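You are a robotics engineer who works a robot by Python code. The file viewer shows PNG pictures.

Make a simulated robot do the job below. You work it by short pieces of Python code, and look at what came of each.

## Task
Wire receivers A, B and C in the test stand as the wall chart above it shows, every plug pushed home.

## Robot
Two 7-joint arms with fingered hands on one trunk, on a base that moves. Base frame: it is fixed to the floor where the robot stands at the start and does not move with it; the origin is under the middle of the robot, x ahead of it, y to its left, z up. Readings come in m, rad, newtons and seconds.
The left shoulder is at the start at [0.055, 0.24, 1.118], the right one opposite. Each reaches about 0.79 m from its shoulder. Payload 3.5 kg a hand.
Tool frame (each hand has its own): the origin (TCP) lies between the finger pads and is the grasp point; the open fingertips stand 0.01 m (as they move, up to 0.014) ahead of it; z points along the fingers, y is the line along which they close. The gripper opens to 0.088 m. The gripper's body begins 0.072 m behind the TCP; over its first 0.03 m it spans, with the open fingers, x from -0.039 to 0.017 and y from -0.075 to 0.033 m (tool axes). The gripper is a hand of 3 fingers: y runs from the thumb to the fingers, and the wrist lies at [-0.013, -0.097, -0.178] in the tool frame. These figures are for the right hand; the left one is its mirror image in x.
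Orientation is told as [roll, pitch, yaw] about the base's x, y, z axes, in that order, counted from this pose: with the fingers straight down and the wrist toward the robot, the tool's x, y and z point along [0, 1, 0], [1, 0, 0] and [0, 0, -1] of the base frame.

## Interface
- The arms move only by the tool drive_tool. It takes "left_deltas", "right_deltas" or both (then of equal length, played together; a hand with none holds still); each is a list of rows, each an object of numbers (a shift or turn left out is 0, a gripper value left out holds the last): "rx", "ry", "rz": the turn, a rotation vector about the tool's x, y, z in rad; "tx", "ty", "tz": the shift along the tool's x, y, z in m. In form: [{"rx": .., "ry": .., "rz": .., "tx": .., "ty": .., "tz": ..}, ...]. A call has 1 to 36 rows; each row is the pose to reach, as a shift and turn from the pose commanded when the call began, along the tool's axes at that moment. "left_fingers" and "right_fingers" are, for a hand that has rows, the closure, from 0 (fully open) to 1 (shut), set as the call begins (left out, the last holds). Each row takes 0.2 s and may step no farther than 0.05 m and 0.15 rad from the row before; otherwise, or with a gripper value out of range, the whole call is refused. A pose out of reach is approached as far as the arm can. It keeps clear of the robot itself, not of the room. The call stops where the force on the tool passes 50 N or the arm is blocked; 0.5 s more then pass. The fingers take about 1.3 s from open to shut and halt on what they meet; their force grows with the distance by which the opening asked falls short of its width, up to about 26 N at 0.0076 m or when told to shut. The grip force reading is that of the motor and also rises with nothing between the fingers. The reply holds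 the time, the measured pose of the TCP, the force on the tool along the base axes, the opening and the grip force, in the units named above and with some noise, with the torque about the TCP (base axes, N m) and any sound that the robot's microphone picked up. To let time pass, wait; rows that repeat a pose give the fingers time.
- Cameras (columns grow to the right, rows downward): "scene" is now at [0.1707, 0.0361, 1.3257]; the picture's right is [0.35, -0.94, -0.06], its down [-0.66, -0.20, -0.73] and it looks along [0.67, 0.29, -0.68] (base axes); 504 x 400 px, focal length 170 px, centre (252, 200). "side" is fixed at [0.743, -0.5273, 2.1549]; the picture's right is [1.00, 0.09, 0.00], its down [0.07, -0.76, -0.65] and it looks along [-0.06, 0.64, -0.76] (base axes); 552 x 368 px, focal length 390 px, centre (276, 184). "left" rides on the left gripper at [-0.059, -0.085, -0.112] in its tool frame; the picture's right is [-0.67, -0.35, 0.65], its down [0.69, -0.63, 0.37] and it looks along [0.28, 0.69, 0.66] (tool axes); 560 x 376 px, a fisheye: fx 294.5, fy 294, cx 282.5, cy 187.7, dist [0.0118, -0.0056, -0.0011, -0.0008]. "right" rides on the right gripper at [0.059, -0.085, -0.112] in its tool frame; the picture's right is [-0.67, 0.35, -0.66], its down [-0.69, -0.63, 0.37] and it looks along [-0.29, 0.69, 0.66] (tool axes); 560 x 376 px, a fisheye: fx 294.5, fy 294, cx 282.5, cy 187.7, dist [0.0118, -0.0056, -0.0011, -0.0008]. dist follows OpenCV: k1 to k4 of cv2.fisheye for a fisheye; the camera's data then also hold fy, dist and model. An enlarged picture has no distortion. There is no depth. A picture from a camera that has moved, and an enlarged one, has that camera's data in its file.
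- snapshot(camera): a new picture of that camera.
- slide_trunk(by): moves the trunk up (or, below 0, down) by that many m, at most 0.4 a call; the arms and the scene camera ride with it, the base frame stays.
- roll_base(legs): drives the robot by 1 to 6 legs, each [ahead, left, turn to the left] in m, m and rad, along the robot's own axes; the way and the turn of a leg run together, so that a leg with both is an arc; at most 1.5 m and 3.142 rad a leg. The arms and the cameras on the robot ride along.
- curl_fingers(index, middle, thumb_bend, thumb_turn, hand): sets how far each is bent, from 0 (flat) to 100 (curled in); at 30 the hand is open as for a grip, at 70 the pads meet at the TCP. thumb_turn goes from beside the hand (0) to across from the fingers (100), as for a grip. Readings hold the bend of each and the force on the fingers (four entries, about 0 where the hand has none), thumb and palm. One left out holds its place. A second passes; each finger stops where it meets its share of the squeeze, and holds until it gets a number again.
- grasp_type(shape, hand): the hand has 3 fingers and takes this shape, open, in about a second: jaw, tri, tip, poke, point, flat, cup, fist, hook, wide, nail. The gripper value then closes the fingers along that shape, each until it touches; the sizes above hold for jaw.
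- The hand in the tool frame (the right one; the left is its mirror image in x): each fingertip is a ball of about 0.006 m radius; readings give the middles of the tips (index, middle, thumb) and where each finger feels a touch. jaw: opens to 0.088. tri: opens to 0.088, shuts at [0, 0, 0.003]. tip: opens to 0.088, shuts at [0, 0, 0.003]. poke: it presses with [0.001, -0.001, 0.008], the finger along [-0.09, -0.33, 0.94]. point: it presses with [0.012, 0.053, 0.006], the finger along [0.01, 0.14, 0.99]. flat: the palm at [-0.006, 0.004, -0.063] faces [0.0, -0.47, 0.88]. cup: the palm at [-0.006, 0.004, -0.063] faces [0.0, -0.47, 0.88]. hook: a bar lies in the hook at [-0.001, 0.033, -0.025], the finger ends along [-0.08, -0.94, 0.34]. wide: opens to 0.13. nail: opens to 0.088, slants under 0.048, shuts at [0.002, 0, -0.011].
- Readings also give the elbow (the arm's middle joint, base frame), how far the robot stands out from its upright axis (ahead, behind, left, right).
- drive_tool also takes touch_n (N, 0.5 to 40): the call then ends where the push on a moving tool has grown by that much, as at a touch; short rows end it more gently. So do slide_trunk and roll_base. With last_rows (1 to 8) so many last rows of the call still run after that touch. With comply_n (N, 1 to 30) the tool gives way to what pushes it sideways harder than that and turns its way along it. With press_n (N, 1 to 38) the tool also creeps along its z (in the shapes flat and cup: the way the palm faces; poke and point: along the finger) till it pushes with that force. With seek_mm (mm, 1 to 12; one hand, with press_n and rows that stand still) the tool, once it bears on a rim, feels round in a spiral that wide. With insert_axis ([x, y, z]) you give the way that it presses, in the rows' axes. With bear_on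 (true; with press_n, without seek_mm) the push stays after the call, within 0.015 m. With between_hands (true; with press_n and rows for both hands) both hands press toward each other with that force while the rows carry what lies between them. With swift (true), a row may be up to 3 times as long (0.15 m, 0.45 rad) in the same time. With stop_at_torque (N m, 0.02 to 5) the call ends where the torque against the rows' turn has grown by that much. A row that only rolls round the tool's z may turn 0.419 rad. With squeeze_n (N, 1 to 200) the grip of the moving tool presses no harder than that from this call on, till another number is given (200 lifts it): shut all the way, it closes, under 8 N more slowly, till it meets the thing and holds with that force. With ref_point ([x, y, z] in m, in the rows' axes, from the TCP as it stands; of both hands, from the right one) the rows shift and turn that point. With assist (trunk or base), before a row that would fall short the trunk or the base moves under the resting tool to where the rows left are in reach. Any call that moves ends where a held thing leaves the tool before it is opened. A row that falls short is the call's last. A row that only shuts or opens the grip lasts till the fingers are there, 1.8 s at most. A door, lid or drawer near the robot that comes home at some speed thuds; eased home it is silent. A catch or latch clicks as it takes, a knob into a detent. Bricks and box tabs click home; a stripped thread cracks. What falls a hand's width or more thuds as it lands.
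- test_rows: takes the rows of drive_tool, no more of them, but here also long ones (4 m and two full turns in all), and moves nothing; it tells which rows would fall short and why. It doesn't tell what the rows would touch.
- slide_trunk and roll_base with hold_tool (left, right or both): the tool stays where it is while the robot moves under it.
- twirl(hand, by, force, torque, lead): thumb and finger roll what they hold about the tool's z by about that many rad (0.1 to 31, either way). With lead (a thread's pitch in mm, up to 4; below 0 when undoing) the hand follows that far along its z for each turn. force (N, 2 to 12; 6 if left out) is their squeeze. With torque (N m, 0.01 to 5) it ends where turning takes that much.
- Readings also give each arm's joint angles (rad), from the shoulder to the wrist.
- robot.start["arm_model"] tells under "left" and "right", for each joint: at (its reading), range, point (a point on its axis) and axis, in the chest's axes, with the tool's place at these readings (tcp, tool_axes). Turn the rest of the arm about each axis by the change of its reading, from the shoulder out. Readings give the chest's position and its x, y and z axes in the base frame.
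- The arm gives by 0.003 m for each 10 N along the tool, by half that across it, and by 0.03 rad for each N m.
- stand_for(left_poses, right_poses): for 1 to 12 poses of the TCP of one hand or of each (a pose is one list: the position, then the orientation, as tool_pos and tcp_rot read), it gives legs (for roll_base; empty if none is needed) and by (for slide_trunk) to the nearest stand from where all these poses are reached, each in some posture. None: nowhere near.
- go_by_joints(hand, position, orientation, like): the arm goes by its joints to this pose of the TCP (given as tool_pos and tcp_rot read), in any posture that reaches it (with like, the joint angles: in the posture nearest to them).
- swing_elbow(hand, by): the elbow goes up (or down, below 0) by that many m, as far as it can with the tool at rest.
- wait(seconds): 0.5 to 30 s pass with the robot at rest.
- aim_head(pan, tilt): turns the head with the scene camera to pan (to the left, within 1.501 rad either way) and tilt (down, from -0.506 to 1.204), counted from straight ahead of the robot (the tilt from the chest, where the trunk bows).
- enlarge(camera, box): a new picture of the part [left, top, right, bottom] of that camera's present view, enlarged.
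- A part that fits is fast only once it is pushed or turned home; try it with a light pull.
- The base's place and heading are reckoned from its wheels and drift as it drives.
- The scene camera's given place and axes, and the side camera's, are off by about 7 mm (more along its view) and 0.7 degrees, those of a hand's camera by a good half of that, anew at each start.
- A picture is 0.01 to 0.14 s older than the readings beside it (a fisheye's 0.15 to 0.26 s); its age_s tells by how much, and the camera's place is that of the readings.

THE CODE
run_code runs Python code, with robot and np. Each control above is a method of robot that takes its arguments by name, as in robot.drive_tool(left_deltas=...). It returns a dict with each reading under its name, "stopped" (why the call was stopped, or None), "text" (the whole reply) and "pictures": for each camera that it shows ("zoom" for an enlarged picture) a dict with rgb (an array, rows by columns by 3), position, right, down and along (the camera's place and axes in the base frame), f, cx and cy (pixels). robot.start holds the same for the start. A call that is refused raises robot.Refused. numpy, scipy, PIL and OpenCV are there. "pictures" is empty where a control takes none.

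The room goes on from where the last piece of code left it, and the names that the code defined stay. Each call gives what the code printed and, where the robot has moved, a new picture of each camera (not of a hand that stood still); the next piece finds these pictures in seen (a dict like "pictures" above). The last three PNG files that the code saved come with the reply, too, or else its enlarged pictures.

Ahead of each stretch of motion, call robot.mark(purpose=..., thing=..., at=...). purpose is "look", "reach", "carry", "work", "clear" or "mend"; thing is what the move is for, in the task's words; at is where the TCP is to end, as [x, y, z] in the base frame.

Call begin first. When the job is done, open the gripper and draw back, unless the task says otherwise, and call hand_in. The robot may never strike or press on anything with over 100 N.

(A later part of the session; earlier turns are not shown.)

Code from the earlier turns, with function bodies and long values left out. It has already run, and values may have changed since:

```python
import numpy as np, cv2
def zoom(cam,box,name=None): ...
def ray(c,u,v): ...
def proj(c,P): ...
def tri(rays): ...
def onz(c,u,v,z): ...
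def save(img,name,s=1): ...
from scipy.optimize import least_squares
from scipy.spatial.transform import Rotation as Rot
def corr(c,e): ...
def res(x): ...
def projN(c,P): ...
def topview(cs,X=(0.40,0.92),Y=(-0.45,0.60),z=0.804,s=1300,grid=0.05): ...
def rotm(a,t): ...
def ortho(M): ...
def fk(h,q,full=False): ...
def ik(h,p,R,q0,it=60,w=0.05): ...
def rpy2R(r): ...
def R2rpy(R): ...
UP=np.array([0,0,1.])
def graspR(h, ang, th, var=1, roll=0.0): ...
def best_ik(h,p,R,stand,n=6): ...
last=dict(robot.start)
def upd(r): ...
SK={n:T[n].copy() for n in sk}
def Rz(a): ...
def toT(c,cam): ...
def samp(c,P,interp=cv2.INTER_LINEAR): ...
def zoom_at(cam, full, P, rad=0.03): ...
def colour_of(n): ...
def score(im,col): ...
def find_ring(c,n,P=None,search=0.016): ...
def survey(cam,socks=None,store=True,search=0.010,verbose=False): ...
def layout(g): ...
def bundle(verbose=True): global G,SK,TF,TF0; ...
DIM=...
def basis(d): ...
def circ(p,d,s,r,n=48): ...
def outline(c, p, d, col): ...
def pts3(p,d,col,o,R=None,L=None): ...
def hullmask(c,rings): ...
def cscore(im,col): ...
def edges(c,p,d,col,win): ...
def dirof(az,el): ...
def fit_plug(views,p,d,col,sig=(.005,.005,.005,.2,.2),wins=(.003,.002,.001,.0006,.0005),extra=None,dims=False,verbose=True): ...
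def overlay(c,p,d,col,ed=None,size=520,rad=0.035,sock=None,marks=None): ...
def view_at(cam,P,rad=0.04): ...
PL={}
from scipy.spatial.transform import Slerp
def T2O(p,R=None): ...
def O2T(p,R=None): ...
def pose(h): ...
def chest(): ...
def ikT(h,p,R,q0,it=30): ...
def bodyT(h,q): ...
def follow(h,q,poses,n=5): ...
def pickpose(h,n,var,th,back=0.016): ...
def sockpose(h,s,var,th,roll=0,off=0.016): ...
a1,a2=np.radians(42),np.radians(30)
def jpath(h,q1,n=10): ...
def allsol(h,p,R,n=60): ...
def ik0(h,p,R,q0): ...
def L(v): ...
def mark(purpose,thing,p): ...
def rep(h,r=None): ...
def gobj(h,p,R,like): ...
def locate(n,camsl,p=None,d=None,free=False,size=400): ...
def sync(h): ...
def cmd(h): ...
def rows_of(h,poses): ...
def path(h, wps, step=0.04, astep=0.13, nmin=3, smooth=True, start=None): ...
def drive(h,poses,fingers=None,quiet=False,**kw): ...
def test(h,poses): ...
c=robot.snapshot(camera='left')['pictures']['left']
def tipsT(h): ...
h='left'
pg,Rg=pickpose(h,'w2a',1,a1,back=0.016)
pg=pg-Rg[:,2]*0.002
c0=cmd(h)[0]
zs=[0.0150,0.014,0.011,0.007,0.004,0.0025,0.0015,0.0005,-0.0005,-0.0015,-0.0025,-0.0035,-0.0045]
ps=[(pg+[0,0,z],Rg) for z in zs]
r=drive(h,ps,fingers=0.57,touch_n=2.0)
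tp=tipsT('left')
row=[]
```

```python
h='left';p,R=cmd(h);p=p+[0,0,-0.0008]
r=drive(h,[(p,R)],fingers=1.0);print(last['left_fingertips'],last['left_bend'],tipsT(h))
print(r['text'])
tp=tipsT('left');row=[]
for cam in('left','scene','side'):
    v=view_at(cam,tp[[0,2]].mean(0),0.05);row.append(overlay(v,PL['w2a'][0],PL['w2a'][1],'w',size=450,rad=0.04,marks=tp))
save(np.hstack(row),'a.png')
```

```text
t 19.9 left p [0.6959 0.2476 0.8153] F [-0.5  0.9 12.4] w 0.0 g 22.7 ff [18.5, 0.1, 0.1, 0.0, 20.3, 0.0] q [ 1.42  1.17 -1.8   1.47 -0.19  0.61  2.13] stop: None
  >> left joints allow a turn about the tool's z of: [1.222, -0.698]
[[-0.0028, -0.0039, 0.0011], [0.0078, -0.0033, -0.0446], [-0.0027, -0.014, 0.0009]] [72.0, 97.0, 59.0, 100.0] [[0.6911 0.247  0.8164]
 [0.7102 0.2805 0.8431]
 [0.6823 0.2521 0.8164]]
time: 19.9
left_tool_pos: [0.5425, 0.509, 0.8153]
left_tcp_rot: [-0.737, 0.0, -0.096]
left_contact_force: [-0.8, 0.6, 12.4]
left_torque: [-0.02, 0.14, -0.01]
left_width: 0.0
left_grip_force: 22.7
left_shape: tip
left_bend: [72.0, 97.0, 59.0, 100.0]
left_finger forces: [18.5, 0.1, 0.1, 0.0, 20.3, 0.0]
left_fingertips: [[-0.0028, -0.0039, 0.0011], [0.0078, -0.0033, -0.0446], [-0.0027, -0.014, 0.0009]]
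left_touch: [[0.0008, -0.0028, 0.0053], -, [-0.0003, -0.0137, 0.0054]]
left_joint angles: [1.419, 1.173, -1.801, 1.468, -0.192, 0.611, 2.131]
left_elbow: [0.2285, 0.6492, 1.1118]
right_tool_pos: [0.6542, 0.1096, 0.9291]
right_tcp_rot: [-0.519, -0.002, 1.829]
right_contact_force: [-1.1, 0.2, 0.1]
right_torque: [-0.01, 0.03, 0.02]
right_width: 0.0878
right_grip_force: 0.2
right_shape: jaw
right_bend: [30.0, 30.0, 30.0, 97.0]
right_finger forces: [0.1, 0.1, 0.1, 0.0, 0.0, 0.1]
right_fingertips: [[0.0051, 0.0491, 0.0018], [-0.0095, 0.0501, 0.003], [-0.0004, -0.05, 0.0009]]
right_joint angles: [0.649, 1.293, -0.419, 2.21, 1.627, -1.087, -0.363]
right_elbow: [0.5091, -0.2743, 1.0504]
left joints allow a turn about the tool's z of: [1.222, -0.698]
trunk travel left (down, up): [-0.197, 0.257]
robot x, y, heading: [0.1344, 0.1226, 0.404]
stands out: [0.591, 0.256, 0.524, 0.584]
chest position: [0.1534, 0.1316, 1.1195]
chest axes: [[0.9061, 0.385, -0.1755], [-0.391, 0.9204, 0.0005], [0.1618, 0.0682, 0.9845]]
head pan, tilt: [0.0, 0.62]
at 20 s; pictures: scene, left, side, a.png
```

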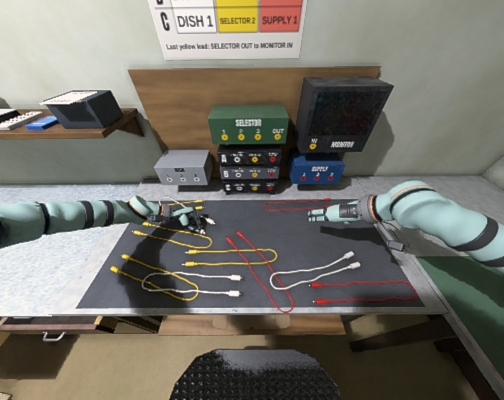

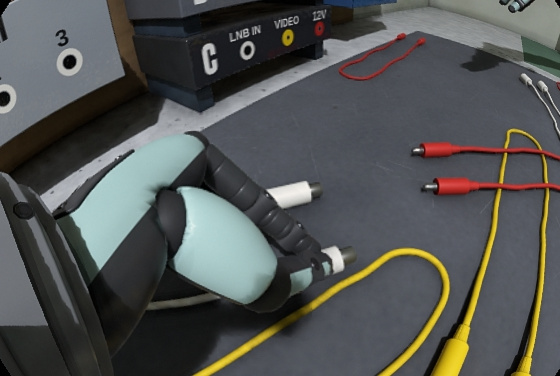

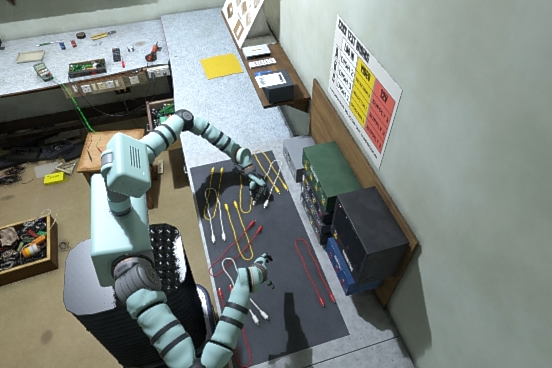

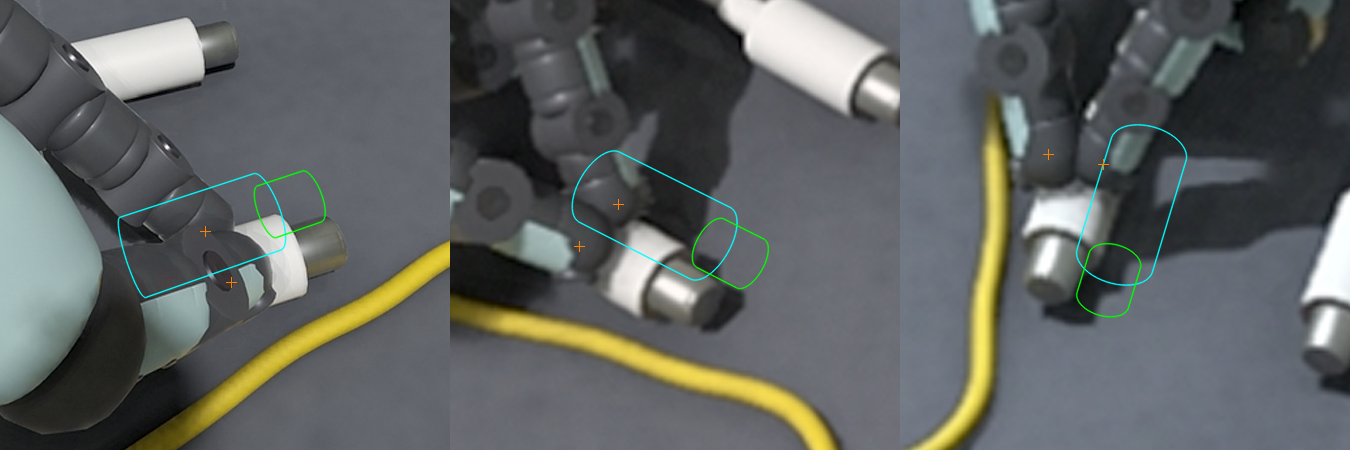

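```python
h='left';p,R=cmd(h);tgt=p+R[:,1]*-0.008+[0,0,0.013]
mark('mend','white lead plug',tgt)
r=drive(h,path(h,[(tgt,R)],nmin=4)+[(tgt,R)],fingers=0.72);print(last['left_fingertips'],last['left_bend'],tipsT(h))
p,d=PL['w2a'];p=p+R[:,1]*-0.008+d*0.003+[0,0,0.0]
vs=[view_at(c,p-0.013*d) for c in('left','scene','side')]
pp,dd,ed=fit_plug(vs[1:],p,d,'w',sig=(.005,.005,.001,.2,1e-4),wins=(.005,.003,.002,.001,.0006))
tp=tipsT(h);save(np.hstack([overlay(v,pp,dd,'w',size=450,rad=0.04,marks=tp) for v in vs]),'a.png')
```

```text
t 21.5 left p [0.6887 0.2498 0.8233] F [-0.4 -0.4  0.1] w 0.0253 g 0.0 ff [0.0, 0.1, 0.0, 0.0, 0.0, 0.0] q [ 1.44  1.22 -1.81  1.53 -0.2   0.59  2.15] stop: None
  >> left joints allow a turn about the tool's z of: [1.222, -0.698]
[[0.0008, 0.0191, 0.0027], [0.0067, -0.0033, -0.0405], [0.0004, -0.0188, 0.0037]] [58.0, 93.0, 59.0, 100.0] [[0.7048 0.2396 0.8208]
 [0.7012 0.2796 0.8488]
 [0.6711 0.2569 0.8203]]
fit p [0.6804 0.2368 0.8076] az -121.1 el 0.0 n [43, 47] sd mm [0.19 0.27 0.16] deg [0.5 0. ]
at 22 s; pictures: scene, left, side, a.png
```

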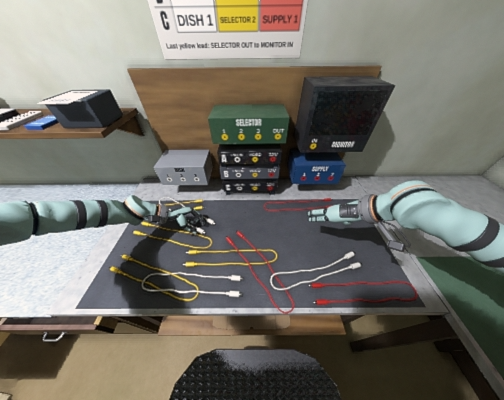

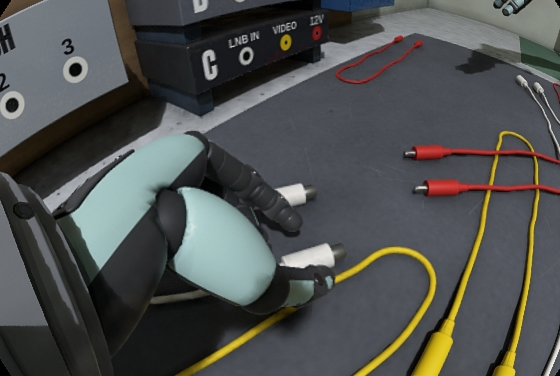

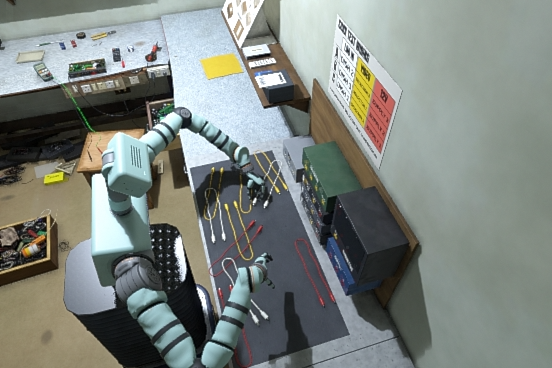

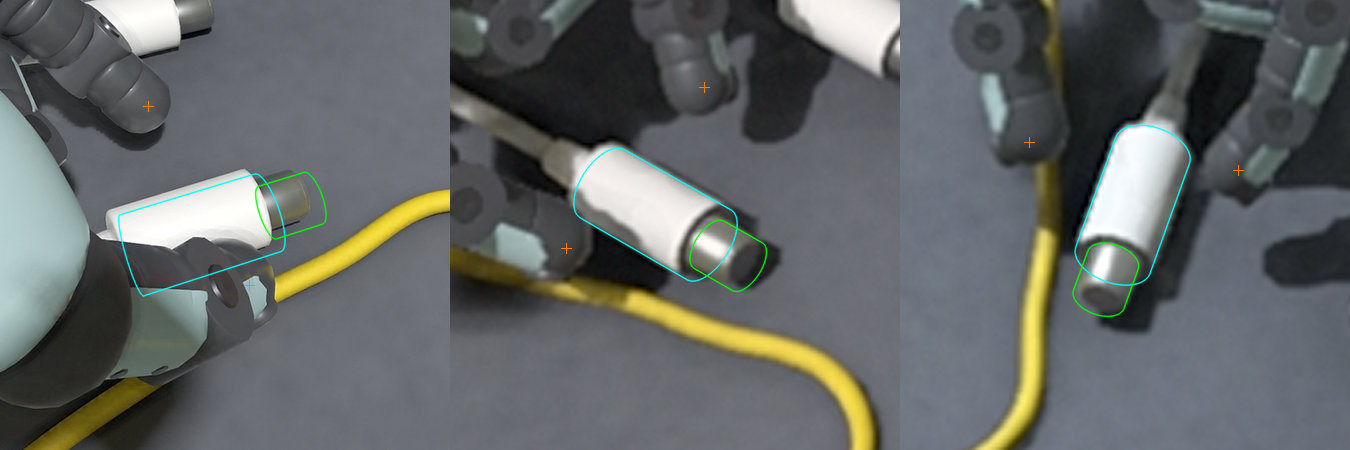

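```python
h='left';PL['w2a']=(pp,dd);pg,Rg=pickpose(h,'w2a',1,a1,back=0.0155);pg=pg-Rg[:,2]*0.003;y=Rg[:,1];print(pg,cmd(h)[0])
ps=[(pg+y*a+[0,0,z],Rg) for a,z in[(0.003,0.010),(0.004,0.006),(0.006,0.004),(0.008,0.0025),(0.009,0.001),(0.009,0.0),(0.009,-0.001),(0.009,-0.002),(0.009,-0.003),(0.009,-0.004)]]
mark('reach','white lead plug',pg)
r=drive(h,ps,touch_n=2.5);print(last['left_fingertips'],tipsT(h))
p,R=cmd(h);dn=L(R.T@-UP)
r=drive(h,[(p,R)]*3,press_n=3,insert_axis=dn);print(last['left_fingertips'],tipsT(h),last.get('left_touch'))
tp=tipsT(h);vs=[view_at(c,tp[[0,2]].mean(0)) for c in('left','scene','side')]
save(np.hstack([overlay(v,pp,dd,'w',size=450,rad=0.04,marks=tp) for v in vs]),'a.png')
```

```text
[0.6894 0.2518 0.8098] [0.6894 0.2503 0.8225]
t 23.9 left p [0.6984 0.2482 0.8096] F [ 0.4 -0.6  0.2] w 0.0257 g 0.1 ff [0.0, 0.1, 0.0, 0.0, 0.1, 0.0] q [ 1.42  1.15 -1.8   1.43 -0.22  0.67  2.1 ] stop: stopped in row 9 (left hand): the force on the tool changed by as much as was asked; the commanded pose now lies on the row's line, as far along as the tool got
  >> left joints allow a turn about the tool's z of: [1.047, -0.698] | stopped in row 9 (left hand): the force on the tool changed by as much as was asked; the commanded pose now lies on the row's line, as far along as the tool got
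[[0.0008, 0.0191, 0.0027], [0.0075, -0.0028, -0.0386], [0.0004, -0.0188, 0.0037]] [[0.7142 0.2374 0.807 ]
 [0.7122 0.2766 0.8332]
 [0.6812 0.256  0.8066]]
t 25.0 left p [0.6985 0.2484 0.8093] F [-0.3 -0.4  4.3] w 0.0249 g 0.1 ff [1.5, 0.0, 0.0, 0.0, 2.4, 0.0] q [ 1.41  1.15 -1.8   1.42 -0.22  0.67  2.1 ] stop: None
  >> left joints allow a turn about the tool's z of: [1.047, -0.698]
[[0.0008, 0.0191, 0.0027], [0.0075, -0.0028, -0.0386], [-0.0013, -0.0188, 0.0026]] [[0.7143 0.2376 0.8067]
 [0.7123 0.2769 0.8328]
 [0.681  0.2558 0.8083]] [[0.0044, 0.0195, 0.009], None, [0.0038, -0.021, 0.0088]]
at 25 s; pictures: scene, left, side, a.png
```

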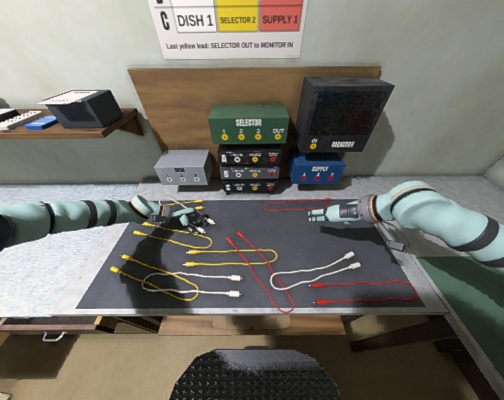

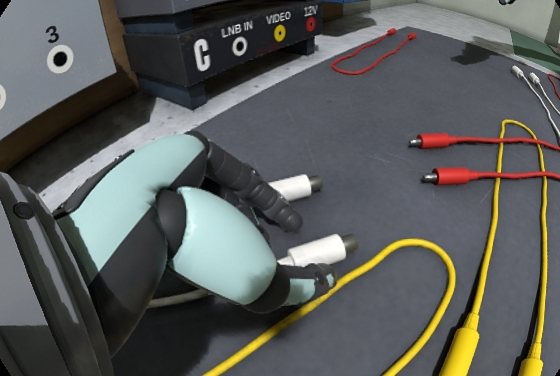

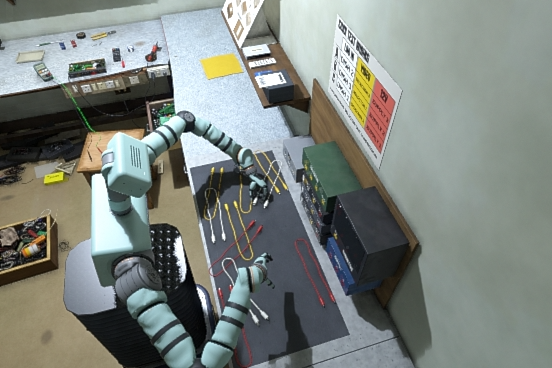

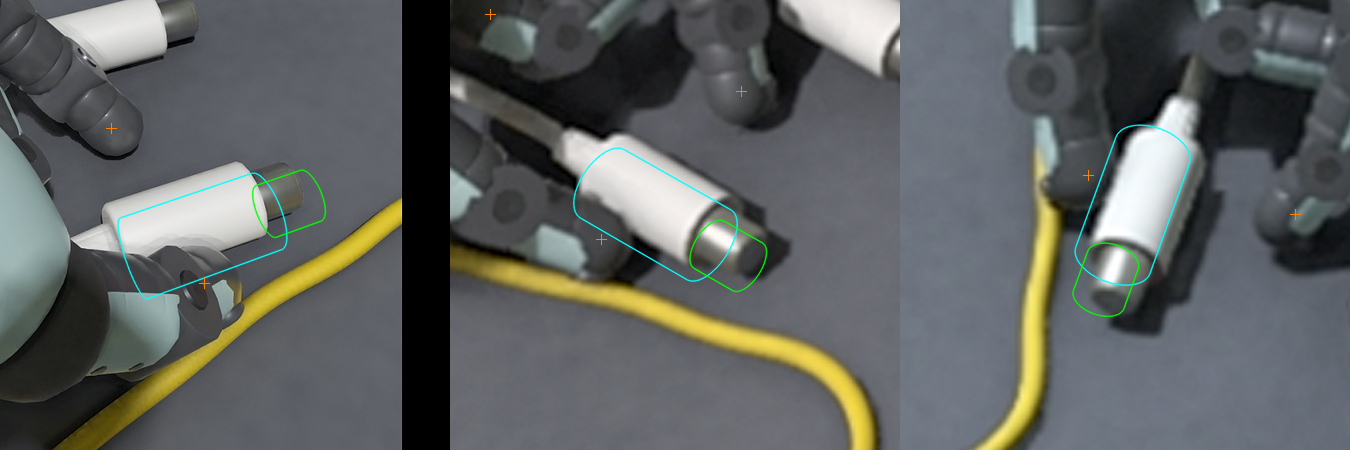

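```python
h='left';p,R=cmd(h);dn=L(R.T@-UP)
r=drive(h,[(p+R[:,1]*-0.003,R)],fingers=1.0,squeeze_n=6,press_n=3,insert_axis=dn);print(last['left_fingertips'],tipsT(h),last.get('left_touch'),last['left_bend'])
tp=tipsT(h);vs=[view_at(c,tp[[0,2]].mean(0)) for c in('left','scene','side')]
save(np.hstack([overlay(v,pp,dd,'w',size=450,rad=0.04,marks=tp) for v in vs]),'a.png')
```

```text
t 25.7 left p [0.6938 0.2496 0.81  ] F [ 1.3 -0.   4.5] w 0.0078 g 0.0 ff [3.6, 0.0, 0.0, 0.0, 1.6, 0.1] q [ 1.41  1.16 -1.8   1.44 -0.22  0.66  2.09] stop: None
  >> left joints allow a turn about the tool's z of: [1.047, -0.698]
[[0.0, 0.0122, 0.0044], [0.0075, -0.0028, -0.0386], [-0.0008, -0.0125, 0.0028]] [[0.7027 0.2408 0.8067]
 [0.7076 0.278  0.8336]
 [0.6818 0.2539 0.8085]] [[0.0039, 0.0141, 0.0091], None, [0.0033, -0.0119, 0.0082]] [62.0, 93.0, 66.0, 100.0]
at 26 s; pictures: scene, left, side, a.png
```

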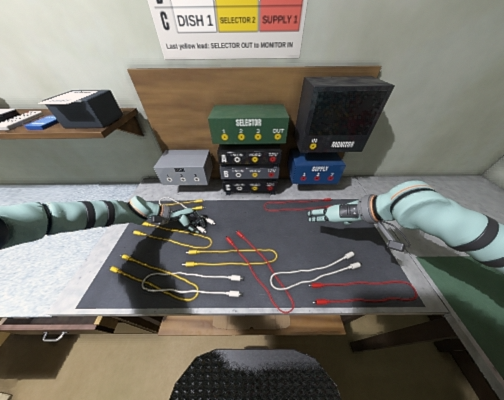

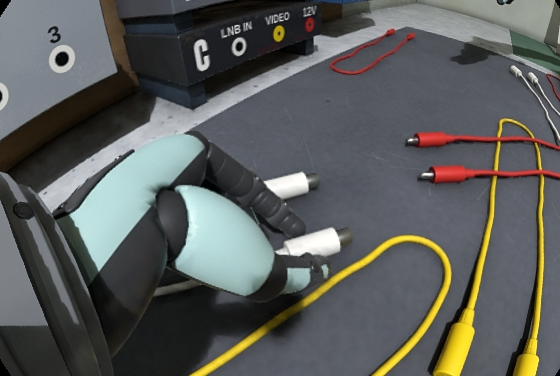

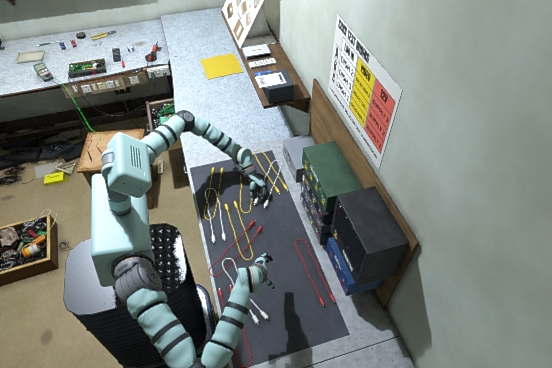

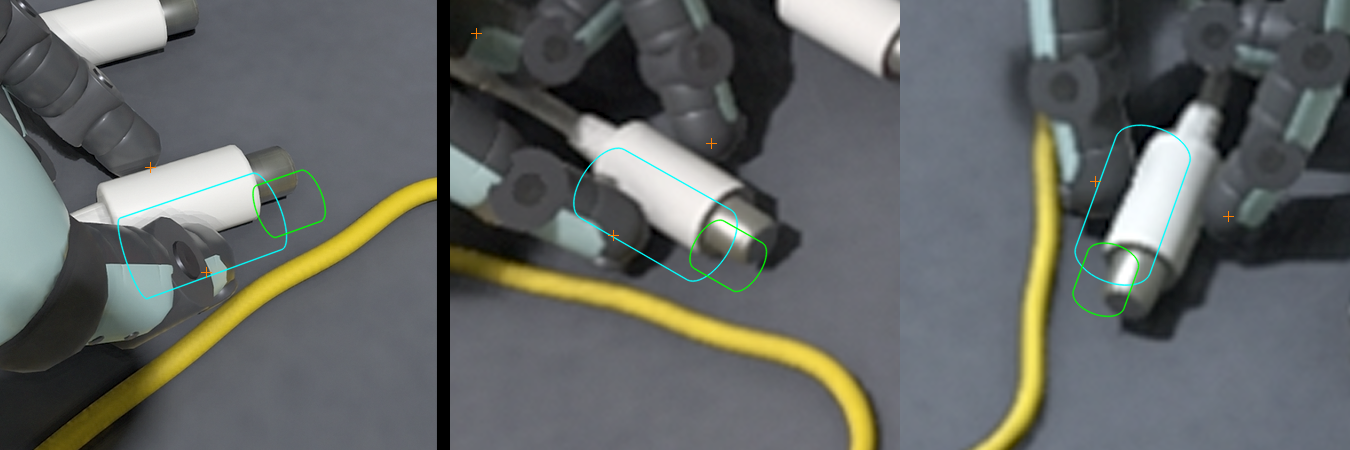

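```python
h='left'
r=upd(robot.wait(seconds=0.5));rep(h);print(last['left_fingertips'],tipsT(h),last.get('left_touch'),last['left_bend'])
tp=tipsT(h);vs=[view_at(c,tp[[0,2]].mean(0)) for c in('left','scene','side')]
save(np.hstack([overlay(v,pp,dd,'w',size=450,rad=0.04,marks=tp) for v in vs]),'a.png')
```

```text
t 26.3 left p [0.6944 0.2506 0.8089] F [-0.8  1.   2.6] w 0.0085 g 6.4 ff [6.7, 0.1, 0.0, 0.0, 9.4, 0.0] q [ 1.41  1.16 -1.8   1.44 -0.22  0.67  2.09] stop: None
[[-0.0004, 0.0104, 0.0034], [0.0067, -0.0028, -0.0419], [-0.0006, -0.011, 0.0038]] [[0.702  0.243  0.8066]
 [0.7092 0.2804 0.8354]
 [0.6835 0.2537 0.8065]] [[-0.0012, 0.0074, 0.0037], None, [0.0001, -0.0082, 0.0048]] [65.0, 95.0, 67.0, 100.0]
at 26 s; pictures: scene, side, a.png
```

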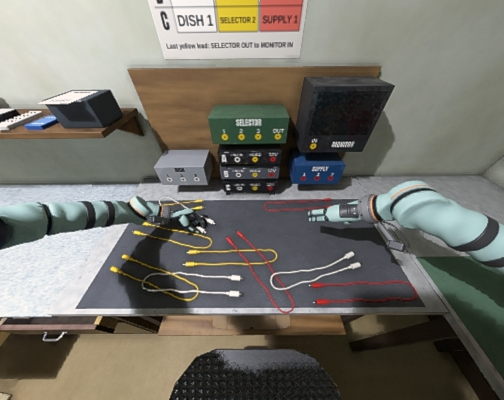

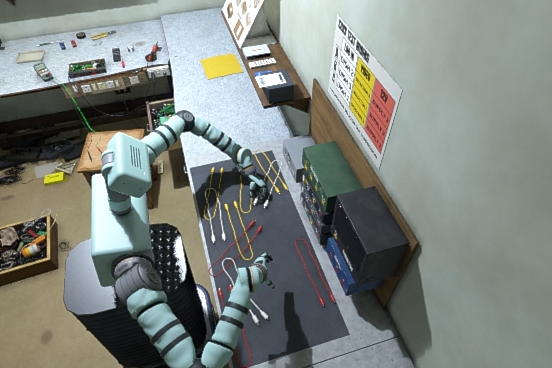

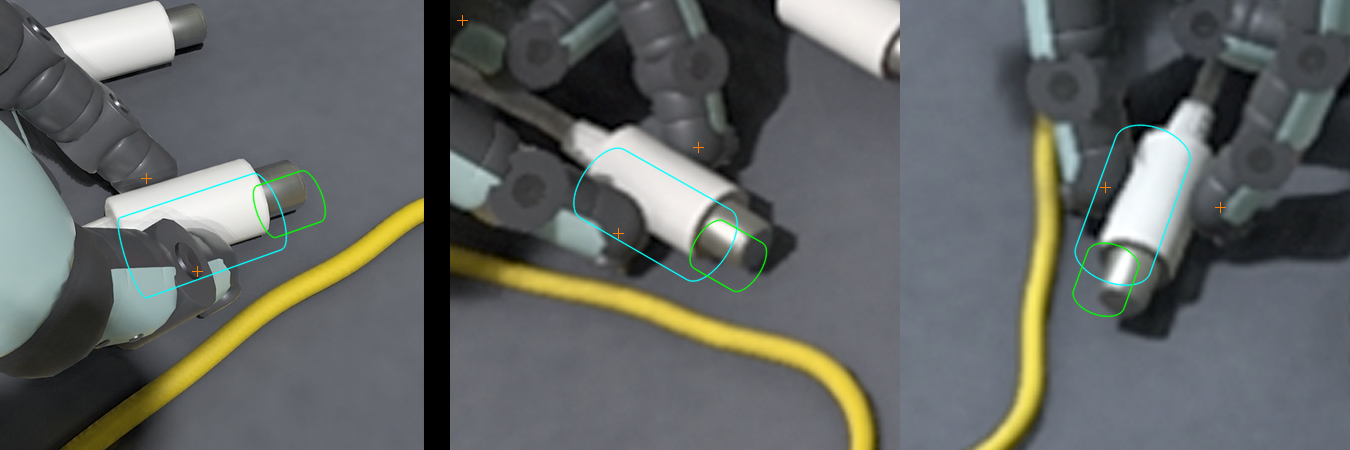

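```python
def pnp(cam,socks=None,store=False,verbose=True,search=0.010):
    v=survey(cam,socks,store=store,search=search);base=toT(v['raw'],cam)
    M=np.array([base['right'],base['down'],base['along']]).T
    if not v['o']: print(cam,'no sockets seen');return np.zeros(6)
    P=np.array([SK[n] for n in v['o']]);O=np.array(list(v['o'].values()))
    def f(e):
        d=(P-base['position']-M@e[:3])@(M@Rot.from_rotvec(e[3:]).as_matrix());ds=np.linalg.norm(d,axis=1)[:,None]
        return np.r_[((d/ds-O)*ds/0.00015).ravel(),e/[.0015,.0015,.0015,.002,.002,.002]]
    s=least_squares(f,np.zeros(6),loss='soft_l1',x_scale=.001)
    if verbose: print(cam,'pnp',list(v['o']),np.round(s.x*1000,1),'res mm %.2f'%(np.std(s.fun[:-6])*0.15))
    return s.x
def views_at(camsl,P,rad=0.04,socks=None,store=False):
    out=[]
    for cam in camsl:
        v=view_at(cam,P,rad)
        if v is None: continue
        out.append(corr(v,pnp(cam,socks,store=store)))
    return out
vs=views_at(['left','scene','side'],tp[[0,2]].mean(0),store=True)
p0=pp+R[:,1]*0.005;p1,d1,ed=fit_plug(vs,p0,dd,'w',sig=(.004,.004,.002,.2,.1),wins=(.003,.002,.001,.0006))
save(np.hstack([overlay(v,p1,d1,'w',e,size=450,rad=0.035,marks=tp) for v,e in zip(vs,ed)]),'a.png')
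pt,Rt=pose('left');print('in hand',Rt.T@(p1-pt),Rt.T@d1,cmd('left')[0],pt)
```

```text
left pnp ['CP', 'CV', 'CL', 'D3'] [ 0.3 -0.8 -0.5  0.6  0.2  0.1] res mm 0.01
scene pnp ['CP', 'CV', 'CL', 'BP', 'BV', 'BL', 'AP', 'AV', 'AL', 'D1', 'P1', 'S1', 'D2', 'P2', 'S2', 'D3', 'P3', 'S3', 'SO', 'MI'] [ 0.1  0.3 -0.   0.4  0.   0.1] res mm 0.04
side pnp ['S2', 'S3', 'SO'] [-0.1  0.1 -0.5  0.7 -0.2  0.4] res mm 0.04
fit p [0.6836 0.2354 0.8094] az -123.7 el 2.0 n [41, 37, 39] sd mm [0.1  0.11 0.22] deg [0.5 0.9] 
in hand [-0.0141 -0.0015  0.0121] [-0.7624 -0.047   0.6454] [0.6938 0.2496 0.81  ] [0.6944 0.2506 0.8089]
at 26 s; pictures: a.png
```

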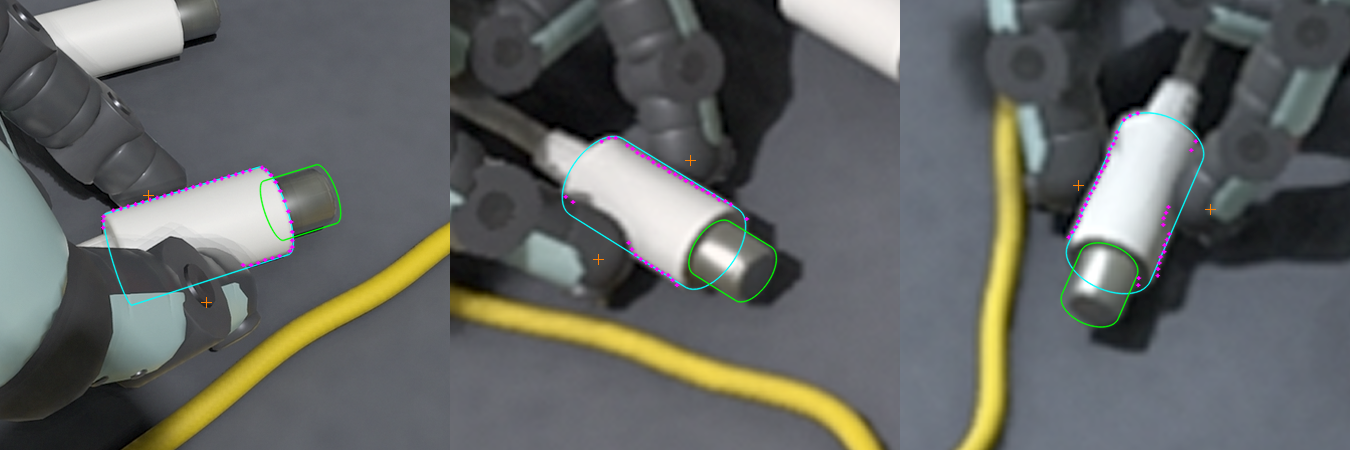

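```python
XX=np.array([1.,0,0])
def align(a,b):
    v=np.cross(a,b);s=np.linalg.norm(v);return np.eye(3) if s<1e-9 else rotm(v/s,np.arctan2(s,a@b))
def toolfor(ih,sock,col,gap,Rn):
    R=align(Rn@ih[1],XX)@Rn;return SK[sock]-XX*(DIM[col]['Lp']+gap)-R@ih[0],R
IH=(Rt.T@(p1-pt),Rt.T@d1)
h='left';pre=toolfor(IH,'CL','w',0.012,graspR(h,0,a1,1,-0.6));p,R=cmd(h)
sl=Slerp([0,1],Rot.from_matrix([R,pre[1]]))
ps=[(p+[0,0,0.004],R),(p+[0,0,0.012],R)]
ps+=path(h,[(p+[0.01,-0.01,0.06],sl(0.12).as_matrix()),(pre[0]+[-0.05,0.01,0.025],sl(0.85).as_matrix()),pre],start=ps[-1],astep=0.125)
ps+=[pre]
print(len(ps),pre[0]);t=test(h,ps)
q=np.array(last['left_joint angles'])
for pq in ps[::3]+[pre]:
    q,e,m=ik0(h,*pq,q);print(np.round(q,2),round(e,4),np.round(bodyT(h,q)[3],2))
```

```text
22 [0.8324 0.1142 0.8514]
test: every row is in reach
left fingertips at the last pose, as now bent (base frame): [[0.72, 0.448, 0.843], [0.687, 0.438, 0.875], [0.728, 0.432, 0.855]]
[ 1.42  1.16 -1.8   1.43 -0.22  0.68  2.09] 0.0 [0.47 0.5  1.11]
[ 1.52  1.24 -1.85  1.58 -0.15  0.51  2.31] 0.0 [0.46 0.51 1.14]
[ 1.62  1.26 -1.92  1.75  0.06  0.1   2.67] 0.0 [0.46 0.51 1.16]
[ 1.68  1.18 -1.95  1.86  0.34 -0.33  2.98] 0.0 [0.48 0.49 1.17]
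[ 1.45  1.08 -1.55  1.88  0.82 -0.86  3.  ] 0.0002 [0.49 0.48 1.12]
[ 0.95  0.63 -0.72  1.78  0.95 -1.69  3.  ] 0.0024 [0.47 0.41 0.95]
[ 0.9   0.06 -0.27  1.48  0.58 -2.01  3.  ] 0.0 [0.46 0.26 0.9 ]
[ 1.   -0.1  -0.07  1.23  0.33 -1.94  3.  ] 0.0001 [0.46 0.21 0.92]
[ 1.   -0.1  -0.07  1.23  0.33 -1.94  3.  ] 0.0 [0.46 0.21 0.92]
at 26 s; pictures: scene, side
```

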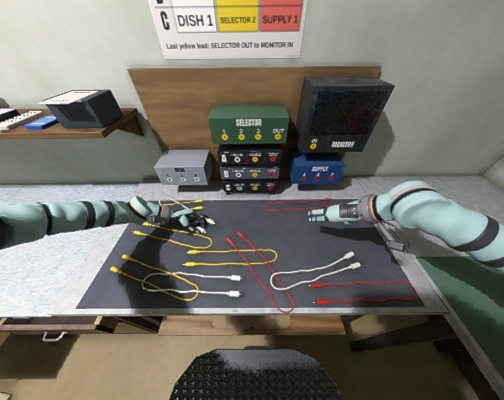

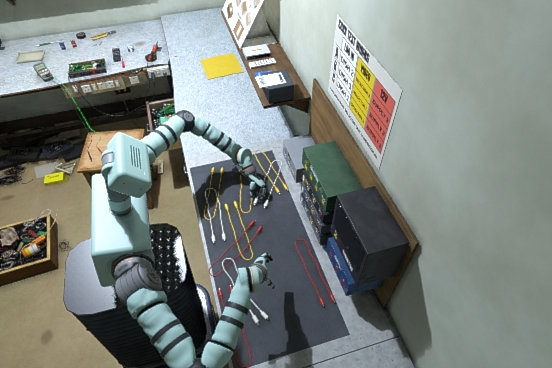

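```python
def jsim(h,qa,qb,n=8):
    pc,Rc=chest();out=[]
    for s in np.linspace(0,1,n+1):
        p,R,P,A=fk(h,qa+(qb-qa)*s,True);out.append((Rc@p+pc,Rc@R));print('  ',np.round(Rc@p+pc,3),'wrist',np.round(Rc@P[5]+pc,2),'elbow',np.round(Rc@P[3]+pc,2))
    return out
h='left';p,R=cmd(h);up=(p+[0,0,0.05],R)
qa,e,m=ik0(h,*up,last['left_joint angles'])
mid=(pre[0]+[-0.035,0,0.015],pre[1])
qb,e,m=ik0(h,*mid,[1.78,0.48,-1.93,1.15,-2.14,0.99,-0.04]);print(np.round(qa,2),np.round(qb,2),e,m)
o=jsim(h,qa,qb)
```

```text
[ 1.54  1.24 -1.85  1.52 -0.25  0.68  2.19] [ 1.93  0.56 -1.99  1.47 -2.18  1.17  0.07] 4.64697947312754e-16 0.5716746994043853
   [0.694 0.25  0.86 ] wrist [0.68 0.41 0.98] elbow [0.46 0.51 1.14]
   [0.68  0.234 0.838] wrist [0.69 0.37 0.99] elbow [0.48 0.49 1.15]
   [0.678 0.226 0.82 ] wrist [0.7  0.33 0.99] elbow [0.5  0.46 1.15]
   [0.687 0.221 0.809] wrist [0.7  0.29 1.  ] elbow [0.51 0.44 1.15]
   [0.706 0.213 0.806] wrist [0.7  0.25 1.01] elbow [0.52 0.42 1.16]
   [0.73  0.199 0.811] wrist [0.7  0.21 1.01] elbow [0.54 0.39 1.17]
   [0.755 0.178 0.824] wrist [0.7  0.17 1.02] elbow [0.54 0.36 1.17]
   [0.779 0.15  0.843] wrist [0.69 0.14 1.02] elbow [0.55 0.33 1.18]
   [0.797 0.114 0.866] wrist [0.68 0.1  1.03] elbow [0.55 0.31 1.19]
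at 26 s; pictures: none, as the robot has not moved
```

```python
def jrots(h,qa,qb,ss):
    pc,Rc=chest();return [Rc@fk(h,qa+(qb-qa)*s)[1] for s in ss]
def simulate(h,ps,every=3):
    q=np.array(last[h+'_joint angles']);mm=9
    for i,pq in enumerate(ps):
        q,e,m=ik0(h,*pq,q);mm=min(mm,m)
        if i%every==0 or i==len(ps)-1: print('   ',np.round(pq[0],3),np.round(q,2),round(e,4),np.round(bodyT(h,q)[3],2))
    print('min margin',round(mm,2));return q
h='left';p,R=cmd(h);Rs=jrots(h,qa,qb,[0.25,0.5,0.75])
ps=[(p+[0,0,0.004],R),(p+[0,0,0.012],R)]
ps+=path(h,[(p+[0,0,0.035],R),(np.array([0.70,0.225,0.865]),Rs[0]),(np.array([0.725,0.195,0.872]),Rs[1]),(np.array([0.76,0.155,0.872]),Rs[2]),(pre[0]+[-0.03,0.002,0.008],pre[1]),pre],start=ps[-1],astep=0.125)
ps+=[pre];print(len(ps));simulate(h,ps);t=test(h,ps)
```

```text
39
    [0.694 0.25  0.814] [ 1.42  1.16 -1.8   1.43 -0.22  0.68  2.09] 0.0 [0.47 0.5  1.11]
    [0.694 0.247 0.847] [ 1.52  1.2  -1.84  1.48 -0.29  0.71  2.11] 0.0 [0.47 0.5  1.14]
    [0.697 0.238 0.854] [ 1.6   1.14 -1.86  1.44 -0.47  0.83  1.92] 0.0 [0.48 0.48 1.15]
    [0.699 0.23  0.861] [ 1.68  1.09 -1.88  1.43 -0.64  0.9   1.74] 0.0 [0.49 0.47 1.16]
    [0.704 0.22  0.866] [ 1.75  1.03 -1.89  1.43 -0.8   0.97  1.55] 0.0 [0.51 0.45 1.17]
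    [0.713 0.209 0.869] [ 1.81  0.96 -1.91  1.41 -0.93  1.03  1.33] 0.0 [0.52 0.42 1.18]
    [0.722 0.199 0.871] [ 1.87  0.9  -1.94  1.43 -1.07  1.05  1.13] 0.0 [0.52 0.4  1.19]
    [0.733 0.186 0.872] [ 1.92  0.82 -1.97  1.44 -1.2   1.07  0.93] 0.0 [0.53 0.38 1.2 ]
    [0.746 0.171 0.872] [ 1.96  0.74 -2.02  1.44 -1.32  1.07  0.74] 0.0 [0.54 0.36 1.21]
    [0.758 0.157 0.872] [ 2.01  0.68 -2.07  1.46 -1.46  1.03  0.57] 0.0 [0.54 0.33 1.22]
    [0.773 0.143 0.868] [ 2.04  0.58 -2.14  1.45 -1.59  1.01  0.41] 0.0 [0.54 0.31 1.22]
    [0.789 0.129 0.863] [ 2.07  0.49 -2.22  1.44 -1.74  0.95  0.28] 0.0 [0.54 0.28 1.22]
    [0.815 0.115 0.856] [ 2.06  0.41 -2.29  1.35 -1.85  0.88  0.14] 0.0 [0.54 0.26 1.21]
    [0.832 0.114 0.851] [ 2.01  0.39 -2.28  1.25 -1.8   0.88  0.05] 0.0 [0.55 0.25 1.19]
min margin 0.28
Traceback (most recent call last):
  File "code37", line 13, in <module>
    ps+=[pre];print(len(ps));simulate(h,ps);t=test(h,ps)
                                              ~~~~^^^^^^
  File "code25", line 39, in test
    r=robot.test_rows(**{h+'_deltas':rows_of(h,poses)});print('test:',r['text']);return r
Refused: the rows must be a list of 1 to 36 entries
at 26 s; pictures: none, as the robot has not moved
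```

```python
h='left';p,R=cmd(h)
ps=[(p+[0,0,0.004],R),(p+[0,0,0.012],R)]
ps+=path(h,[(p+[0,0,0.03],R),(np.array([0.70,0.225,0.865]),Rs[0]),(np.array([0.725,0.195,0.872]),Rs[1]),(np.array([0.76,0.155,0.872]),Rs[2]),(pre[0]+[-0.025,0.002,0.006],pre[1]),pre],start=ps[-1],astep=0.142)
ps+=[pre];print(len(ps));t=test(h,ps)
mark('carry','white lead plug to receiver C LNB IN',pre[0])
r=drive(h,ps);print(last['left_fingertips'],last.get('left_touch'),last['left_elbow'])
```

```text
35
test: left hand would fall short: row 26, 27, 28, 29, 30, 31 (row 26: the arm would meet the robot's body; short by 0.001 m and 0.768 rad; another posture of the arm reaches the last pose; with assist the robot looks for a place from which the rows are in reach)
left fingertips at the last pose, as now bent (base frame): [[0.72, 0.448, 0.843], [0.687, 0.438, 0.875], [0.728, 0.432, 0.855]]
t 34.2 left p [0.8313 0.1121 0.8514] F [-1. -0.  0.] w 0.0087 g 3.4 ff [3.9, 0.1, 0.1, 0.0, 3.8, 0.1] q [ 2.    0.4  -2.24  1.26 -1.86  0.92  0.06] stop: None
  >> left joints allow a turn about the tool's z of: [1.047, -4.887]
[[-0.0015, 0.0114, 0.0036], [0.0076, -0.0029, -0.0454], [-0.0006, -0.011, 0.0038]] [[-0.0008, 0.0074, 0.0034], None, [-0.0018, -0.0056, 0.0031]] [0.4031, 0.4644, 1.194]
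at 34 s; pictures: scene, left, side
```

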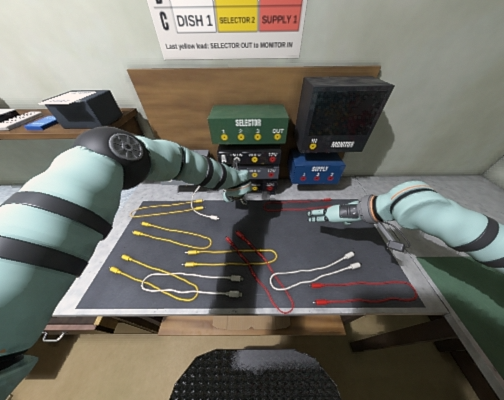

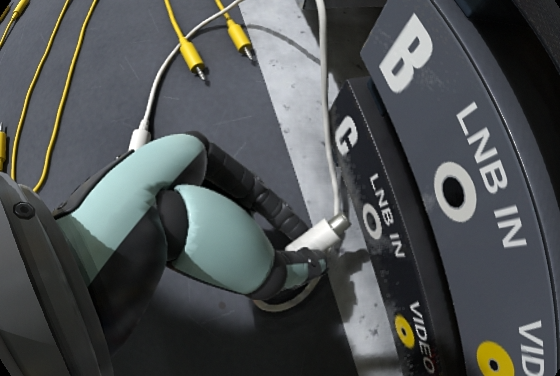

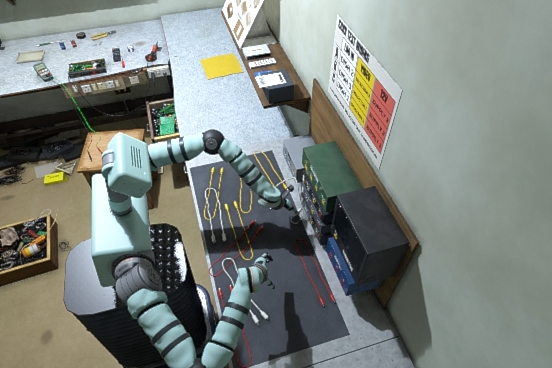

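```python
def near_socks(s,k=7):
    return sorted(SK,key=lambda n:np.linalg.norm(SK[n]-SK[s]))[:k]
def measure(h,sock,col,camsl,ih,store=False,size=430,init=None,sig=(.004,.004,.004,.2,.2),wins=(.004,.003,.002,.001,.0006),use=None):
    pt,Rt=pose(h);p0,d0=init or (pt+Rt@ih[0],Rt@ih[1])
    vs=views_at(camsl,p0-0.004*d0,rad=0.045,store=store)
    fv=[v for v in vs if use is None or v['cam'] in use]
    p1,d1,ed=fit_plug(fv,p0,d0,col,sig=sig,wins=wins);eds={v['cam']:e for v,e in zip(fv,ed)};tp=tipsT(h)
    ims=[overlay(v,p1,d1,col,eds.get(v['cam']),size=size,rad=0.04,sock=sock,marks=tp[[0,2]]) for v in vs]
    save(np.hstack(ims) if len(ims)<4 else np.vstack([np.hstack(ims[:2]),np.hstack(ims[2:])]),'a.png')
    tip=p1+d1*DIM[col]['Lp'];print('tip-socket mm',np.round((tip-SK[sock])*1000,1),'shoulder',np.round((p1-SK[sock])*1000,1),'in hand',Rt.T@(p1-pt),Rt.T@d1)
    return p1,d1,vs
p1,d1,vs=measure('left','CL','w',['left','scene','right','side'],IH,store=True,size=520)
```

```text
left pnp ['CV', 'CL', 'BV', 'BL'] [ 1.8  0.6 -1.  -1.4  0.1  0.1] res mm 0.03
scene pnp ['CP', 'CV', 'BP', 'BV', 'AP', 'AV', 'P1', 'S1', 'P2', 'S2', 'P3', 'S3', 'SO', 'MI'] [ 0.   0.2 -0.   0.1  0.   0.1] res mm 0.04
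right pnp ['P1', 'S1', 'P2', 'MI'] [-0.7 -0.9 -0.5 -0.3 -0.2  1.2] res mm 0.04
side pnp ['S2', 'S3', 'SO'] [-0.1  0.1 -0.4  0.7 -0.2  0.3] res mm 0.03
fit p [0.847  0.1155 0.8526] az 19.2 el -4.6 n [39, 10, 3, 23] sd mm [0.15 0.14 0.43] deg [0.6 1.2] 
tip-socket mm [-16.6   4.9   0.3] shoulder [-25.    1.9   1. ] in hand [-0.0139  0.0014  0.008 ] [-0.8045  0.2741  0.527 ]
at 34 s; pictures: a.png
```

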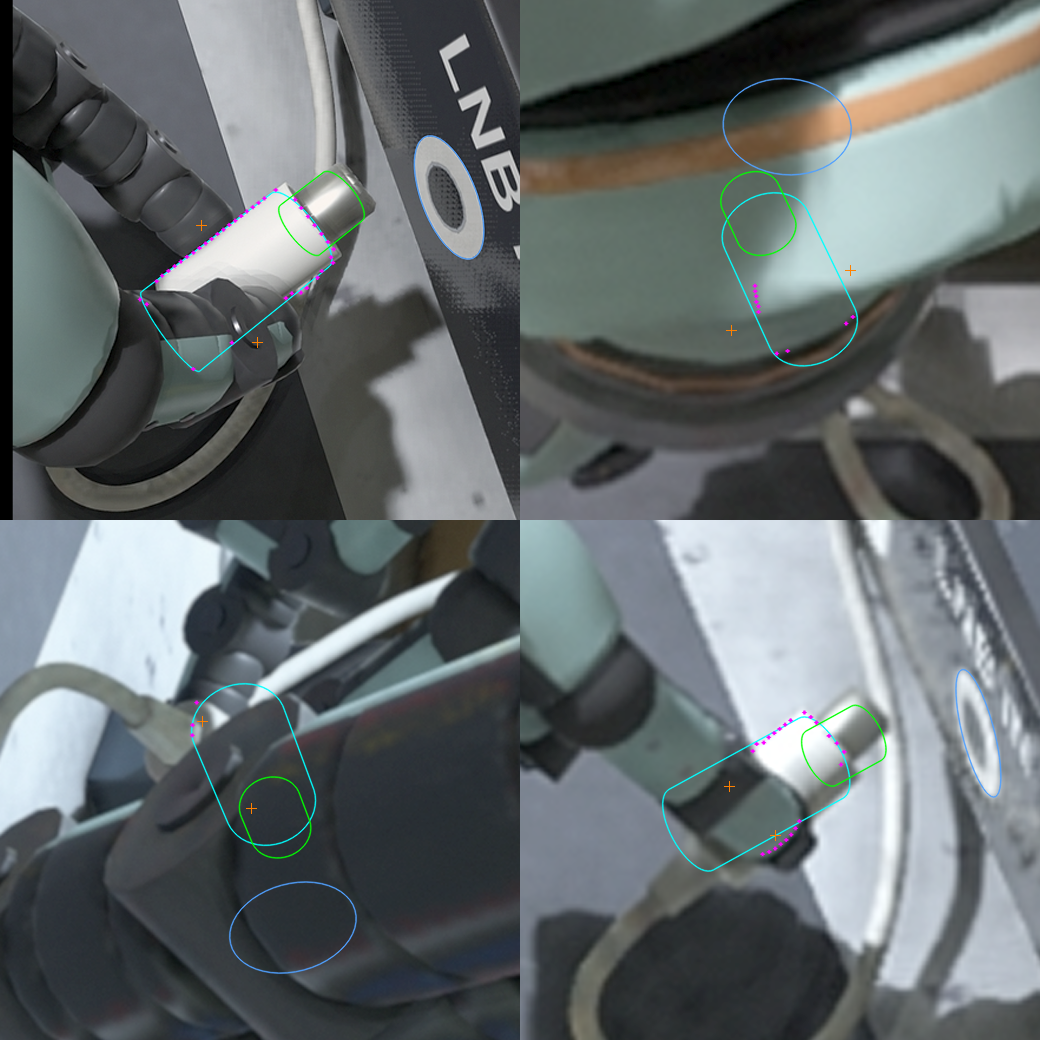

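```python
fv=[v for v in vs if v['cam'] in('left','side')]
p2,d2,ed=fit_plug(fv,p1+d1*0.002+[0,0.001,0.0],dirof(np.radians(24),0),'w',wins=(.003,.002,.0015,.001,.0006))
tp=tipsT('left');save(np.hstack([overlay(v,p2,d2,'w',e,size=520,rad=0.03,sock='CL',marks=tp[[0,2]]) for v,e in zip(fv,ed)]),'a.png')
pt,Rt=pose('left');print('in hand',Rt.T@(p2-pt),Rt.T@d2,p2+d2*0.009-SK['CL'])
a=zoom('side',[240,150,332,240]);b=zoom('scene',[165,160,275,235]);save(np.vstack([np.pad(a['rgb'],((0,0),(0,0),(0,0))),np.pad(b['rgb'],((0,0),(0,48),(0,0)))]),'b.png',1.6)
```

```text
fit p [0.8484 0.1162 0.8536] az 20.2 el 11.7 n [39, 27] sd mm [0.16 0.13 0.38] deg [0.5 2. ] 
in hand [-0.0157  0.0013  0.008 ] [-0.9374  0.124   0.3254] [-0.0153  0.0056  0.0038]
at 34 s; pictures: a.png, b.png
```

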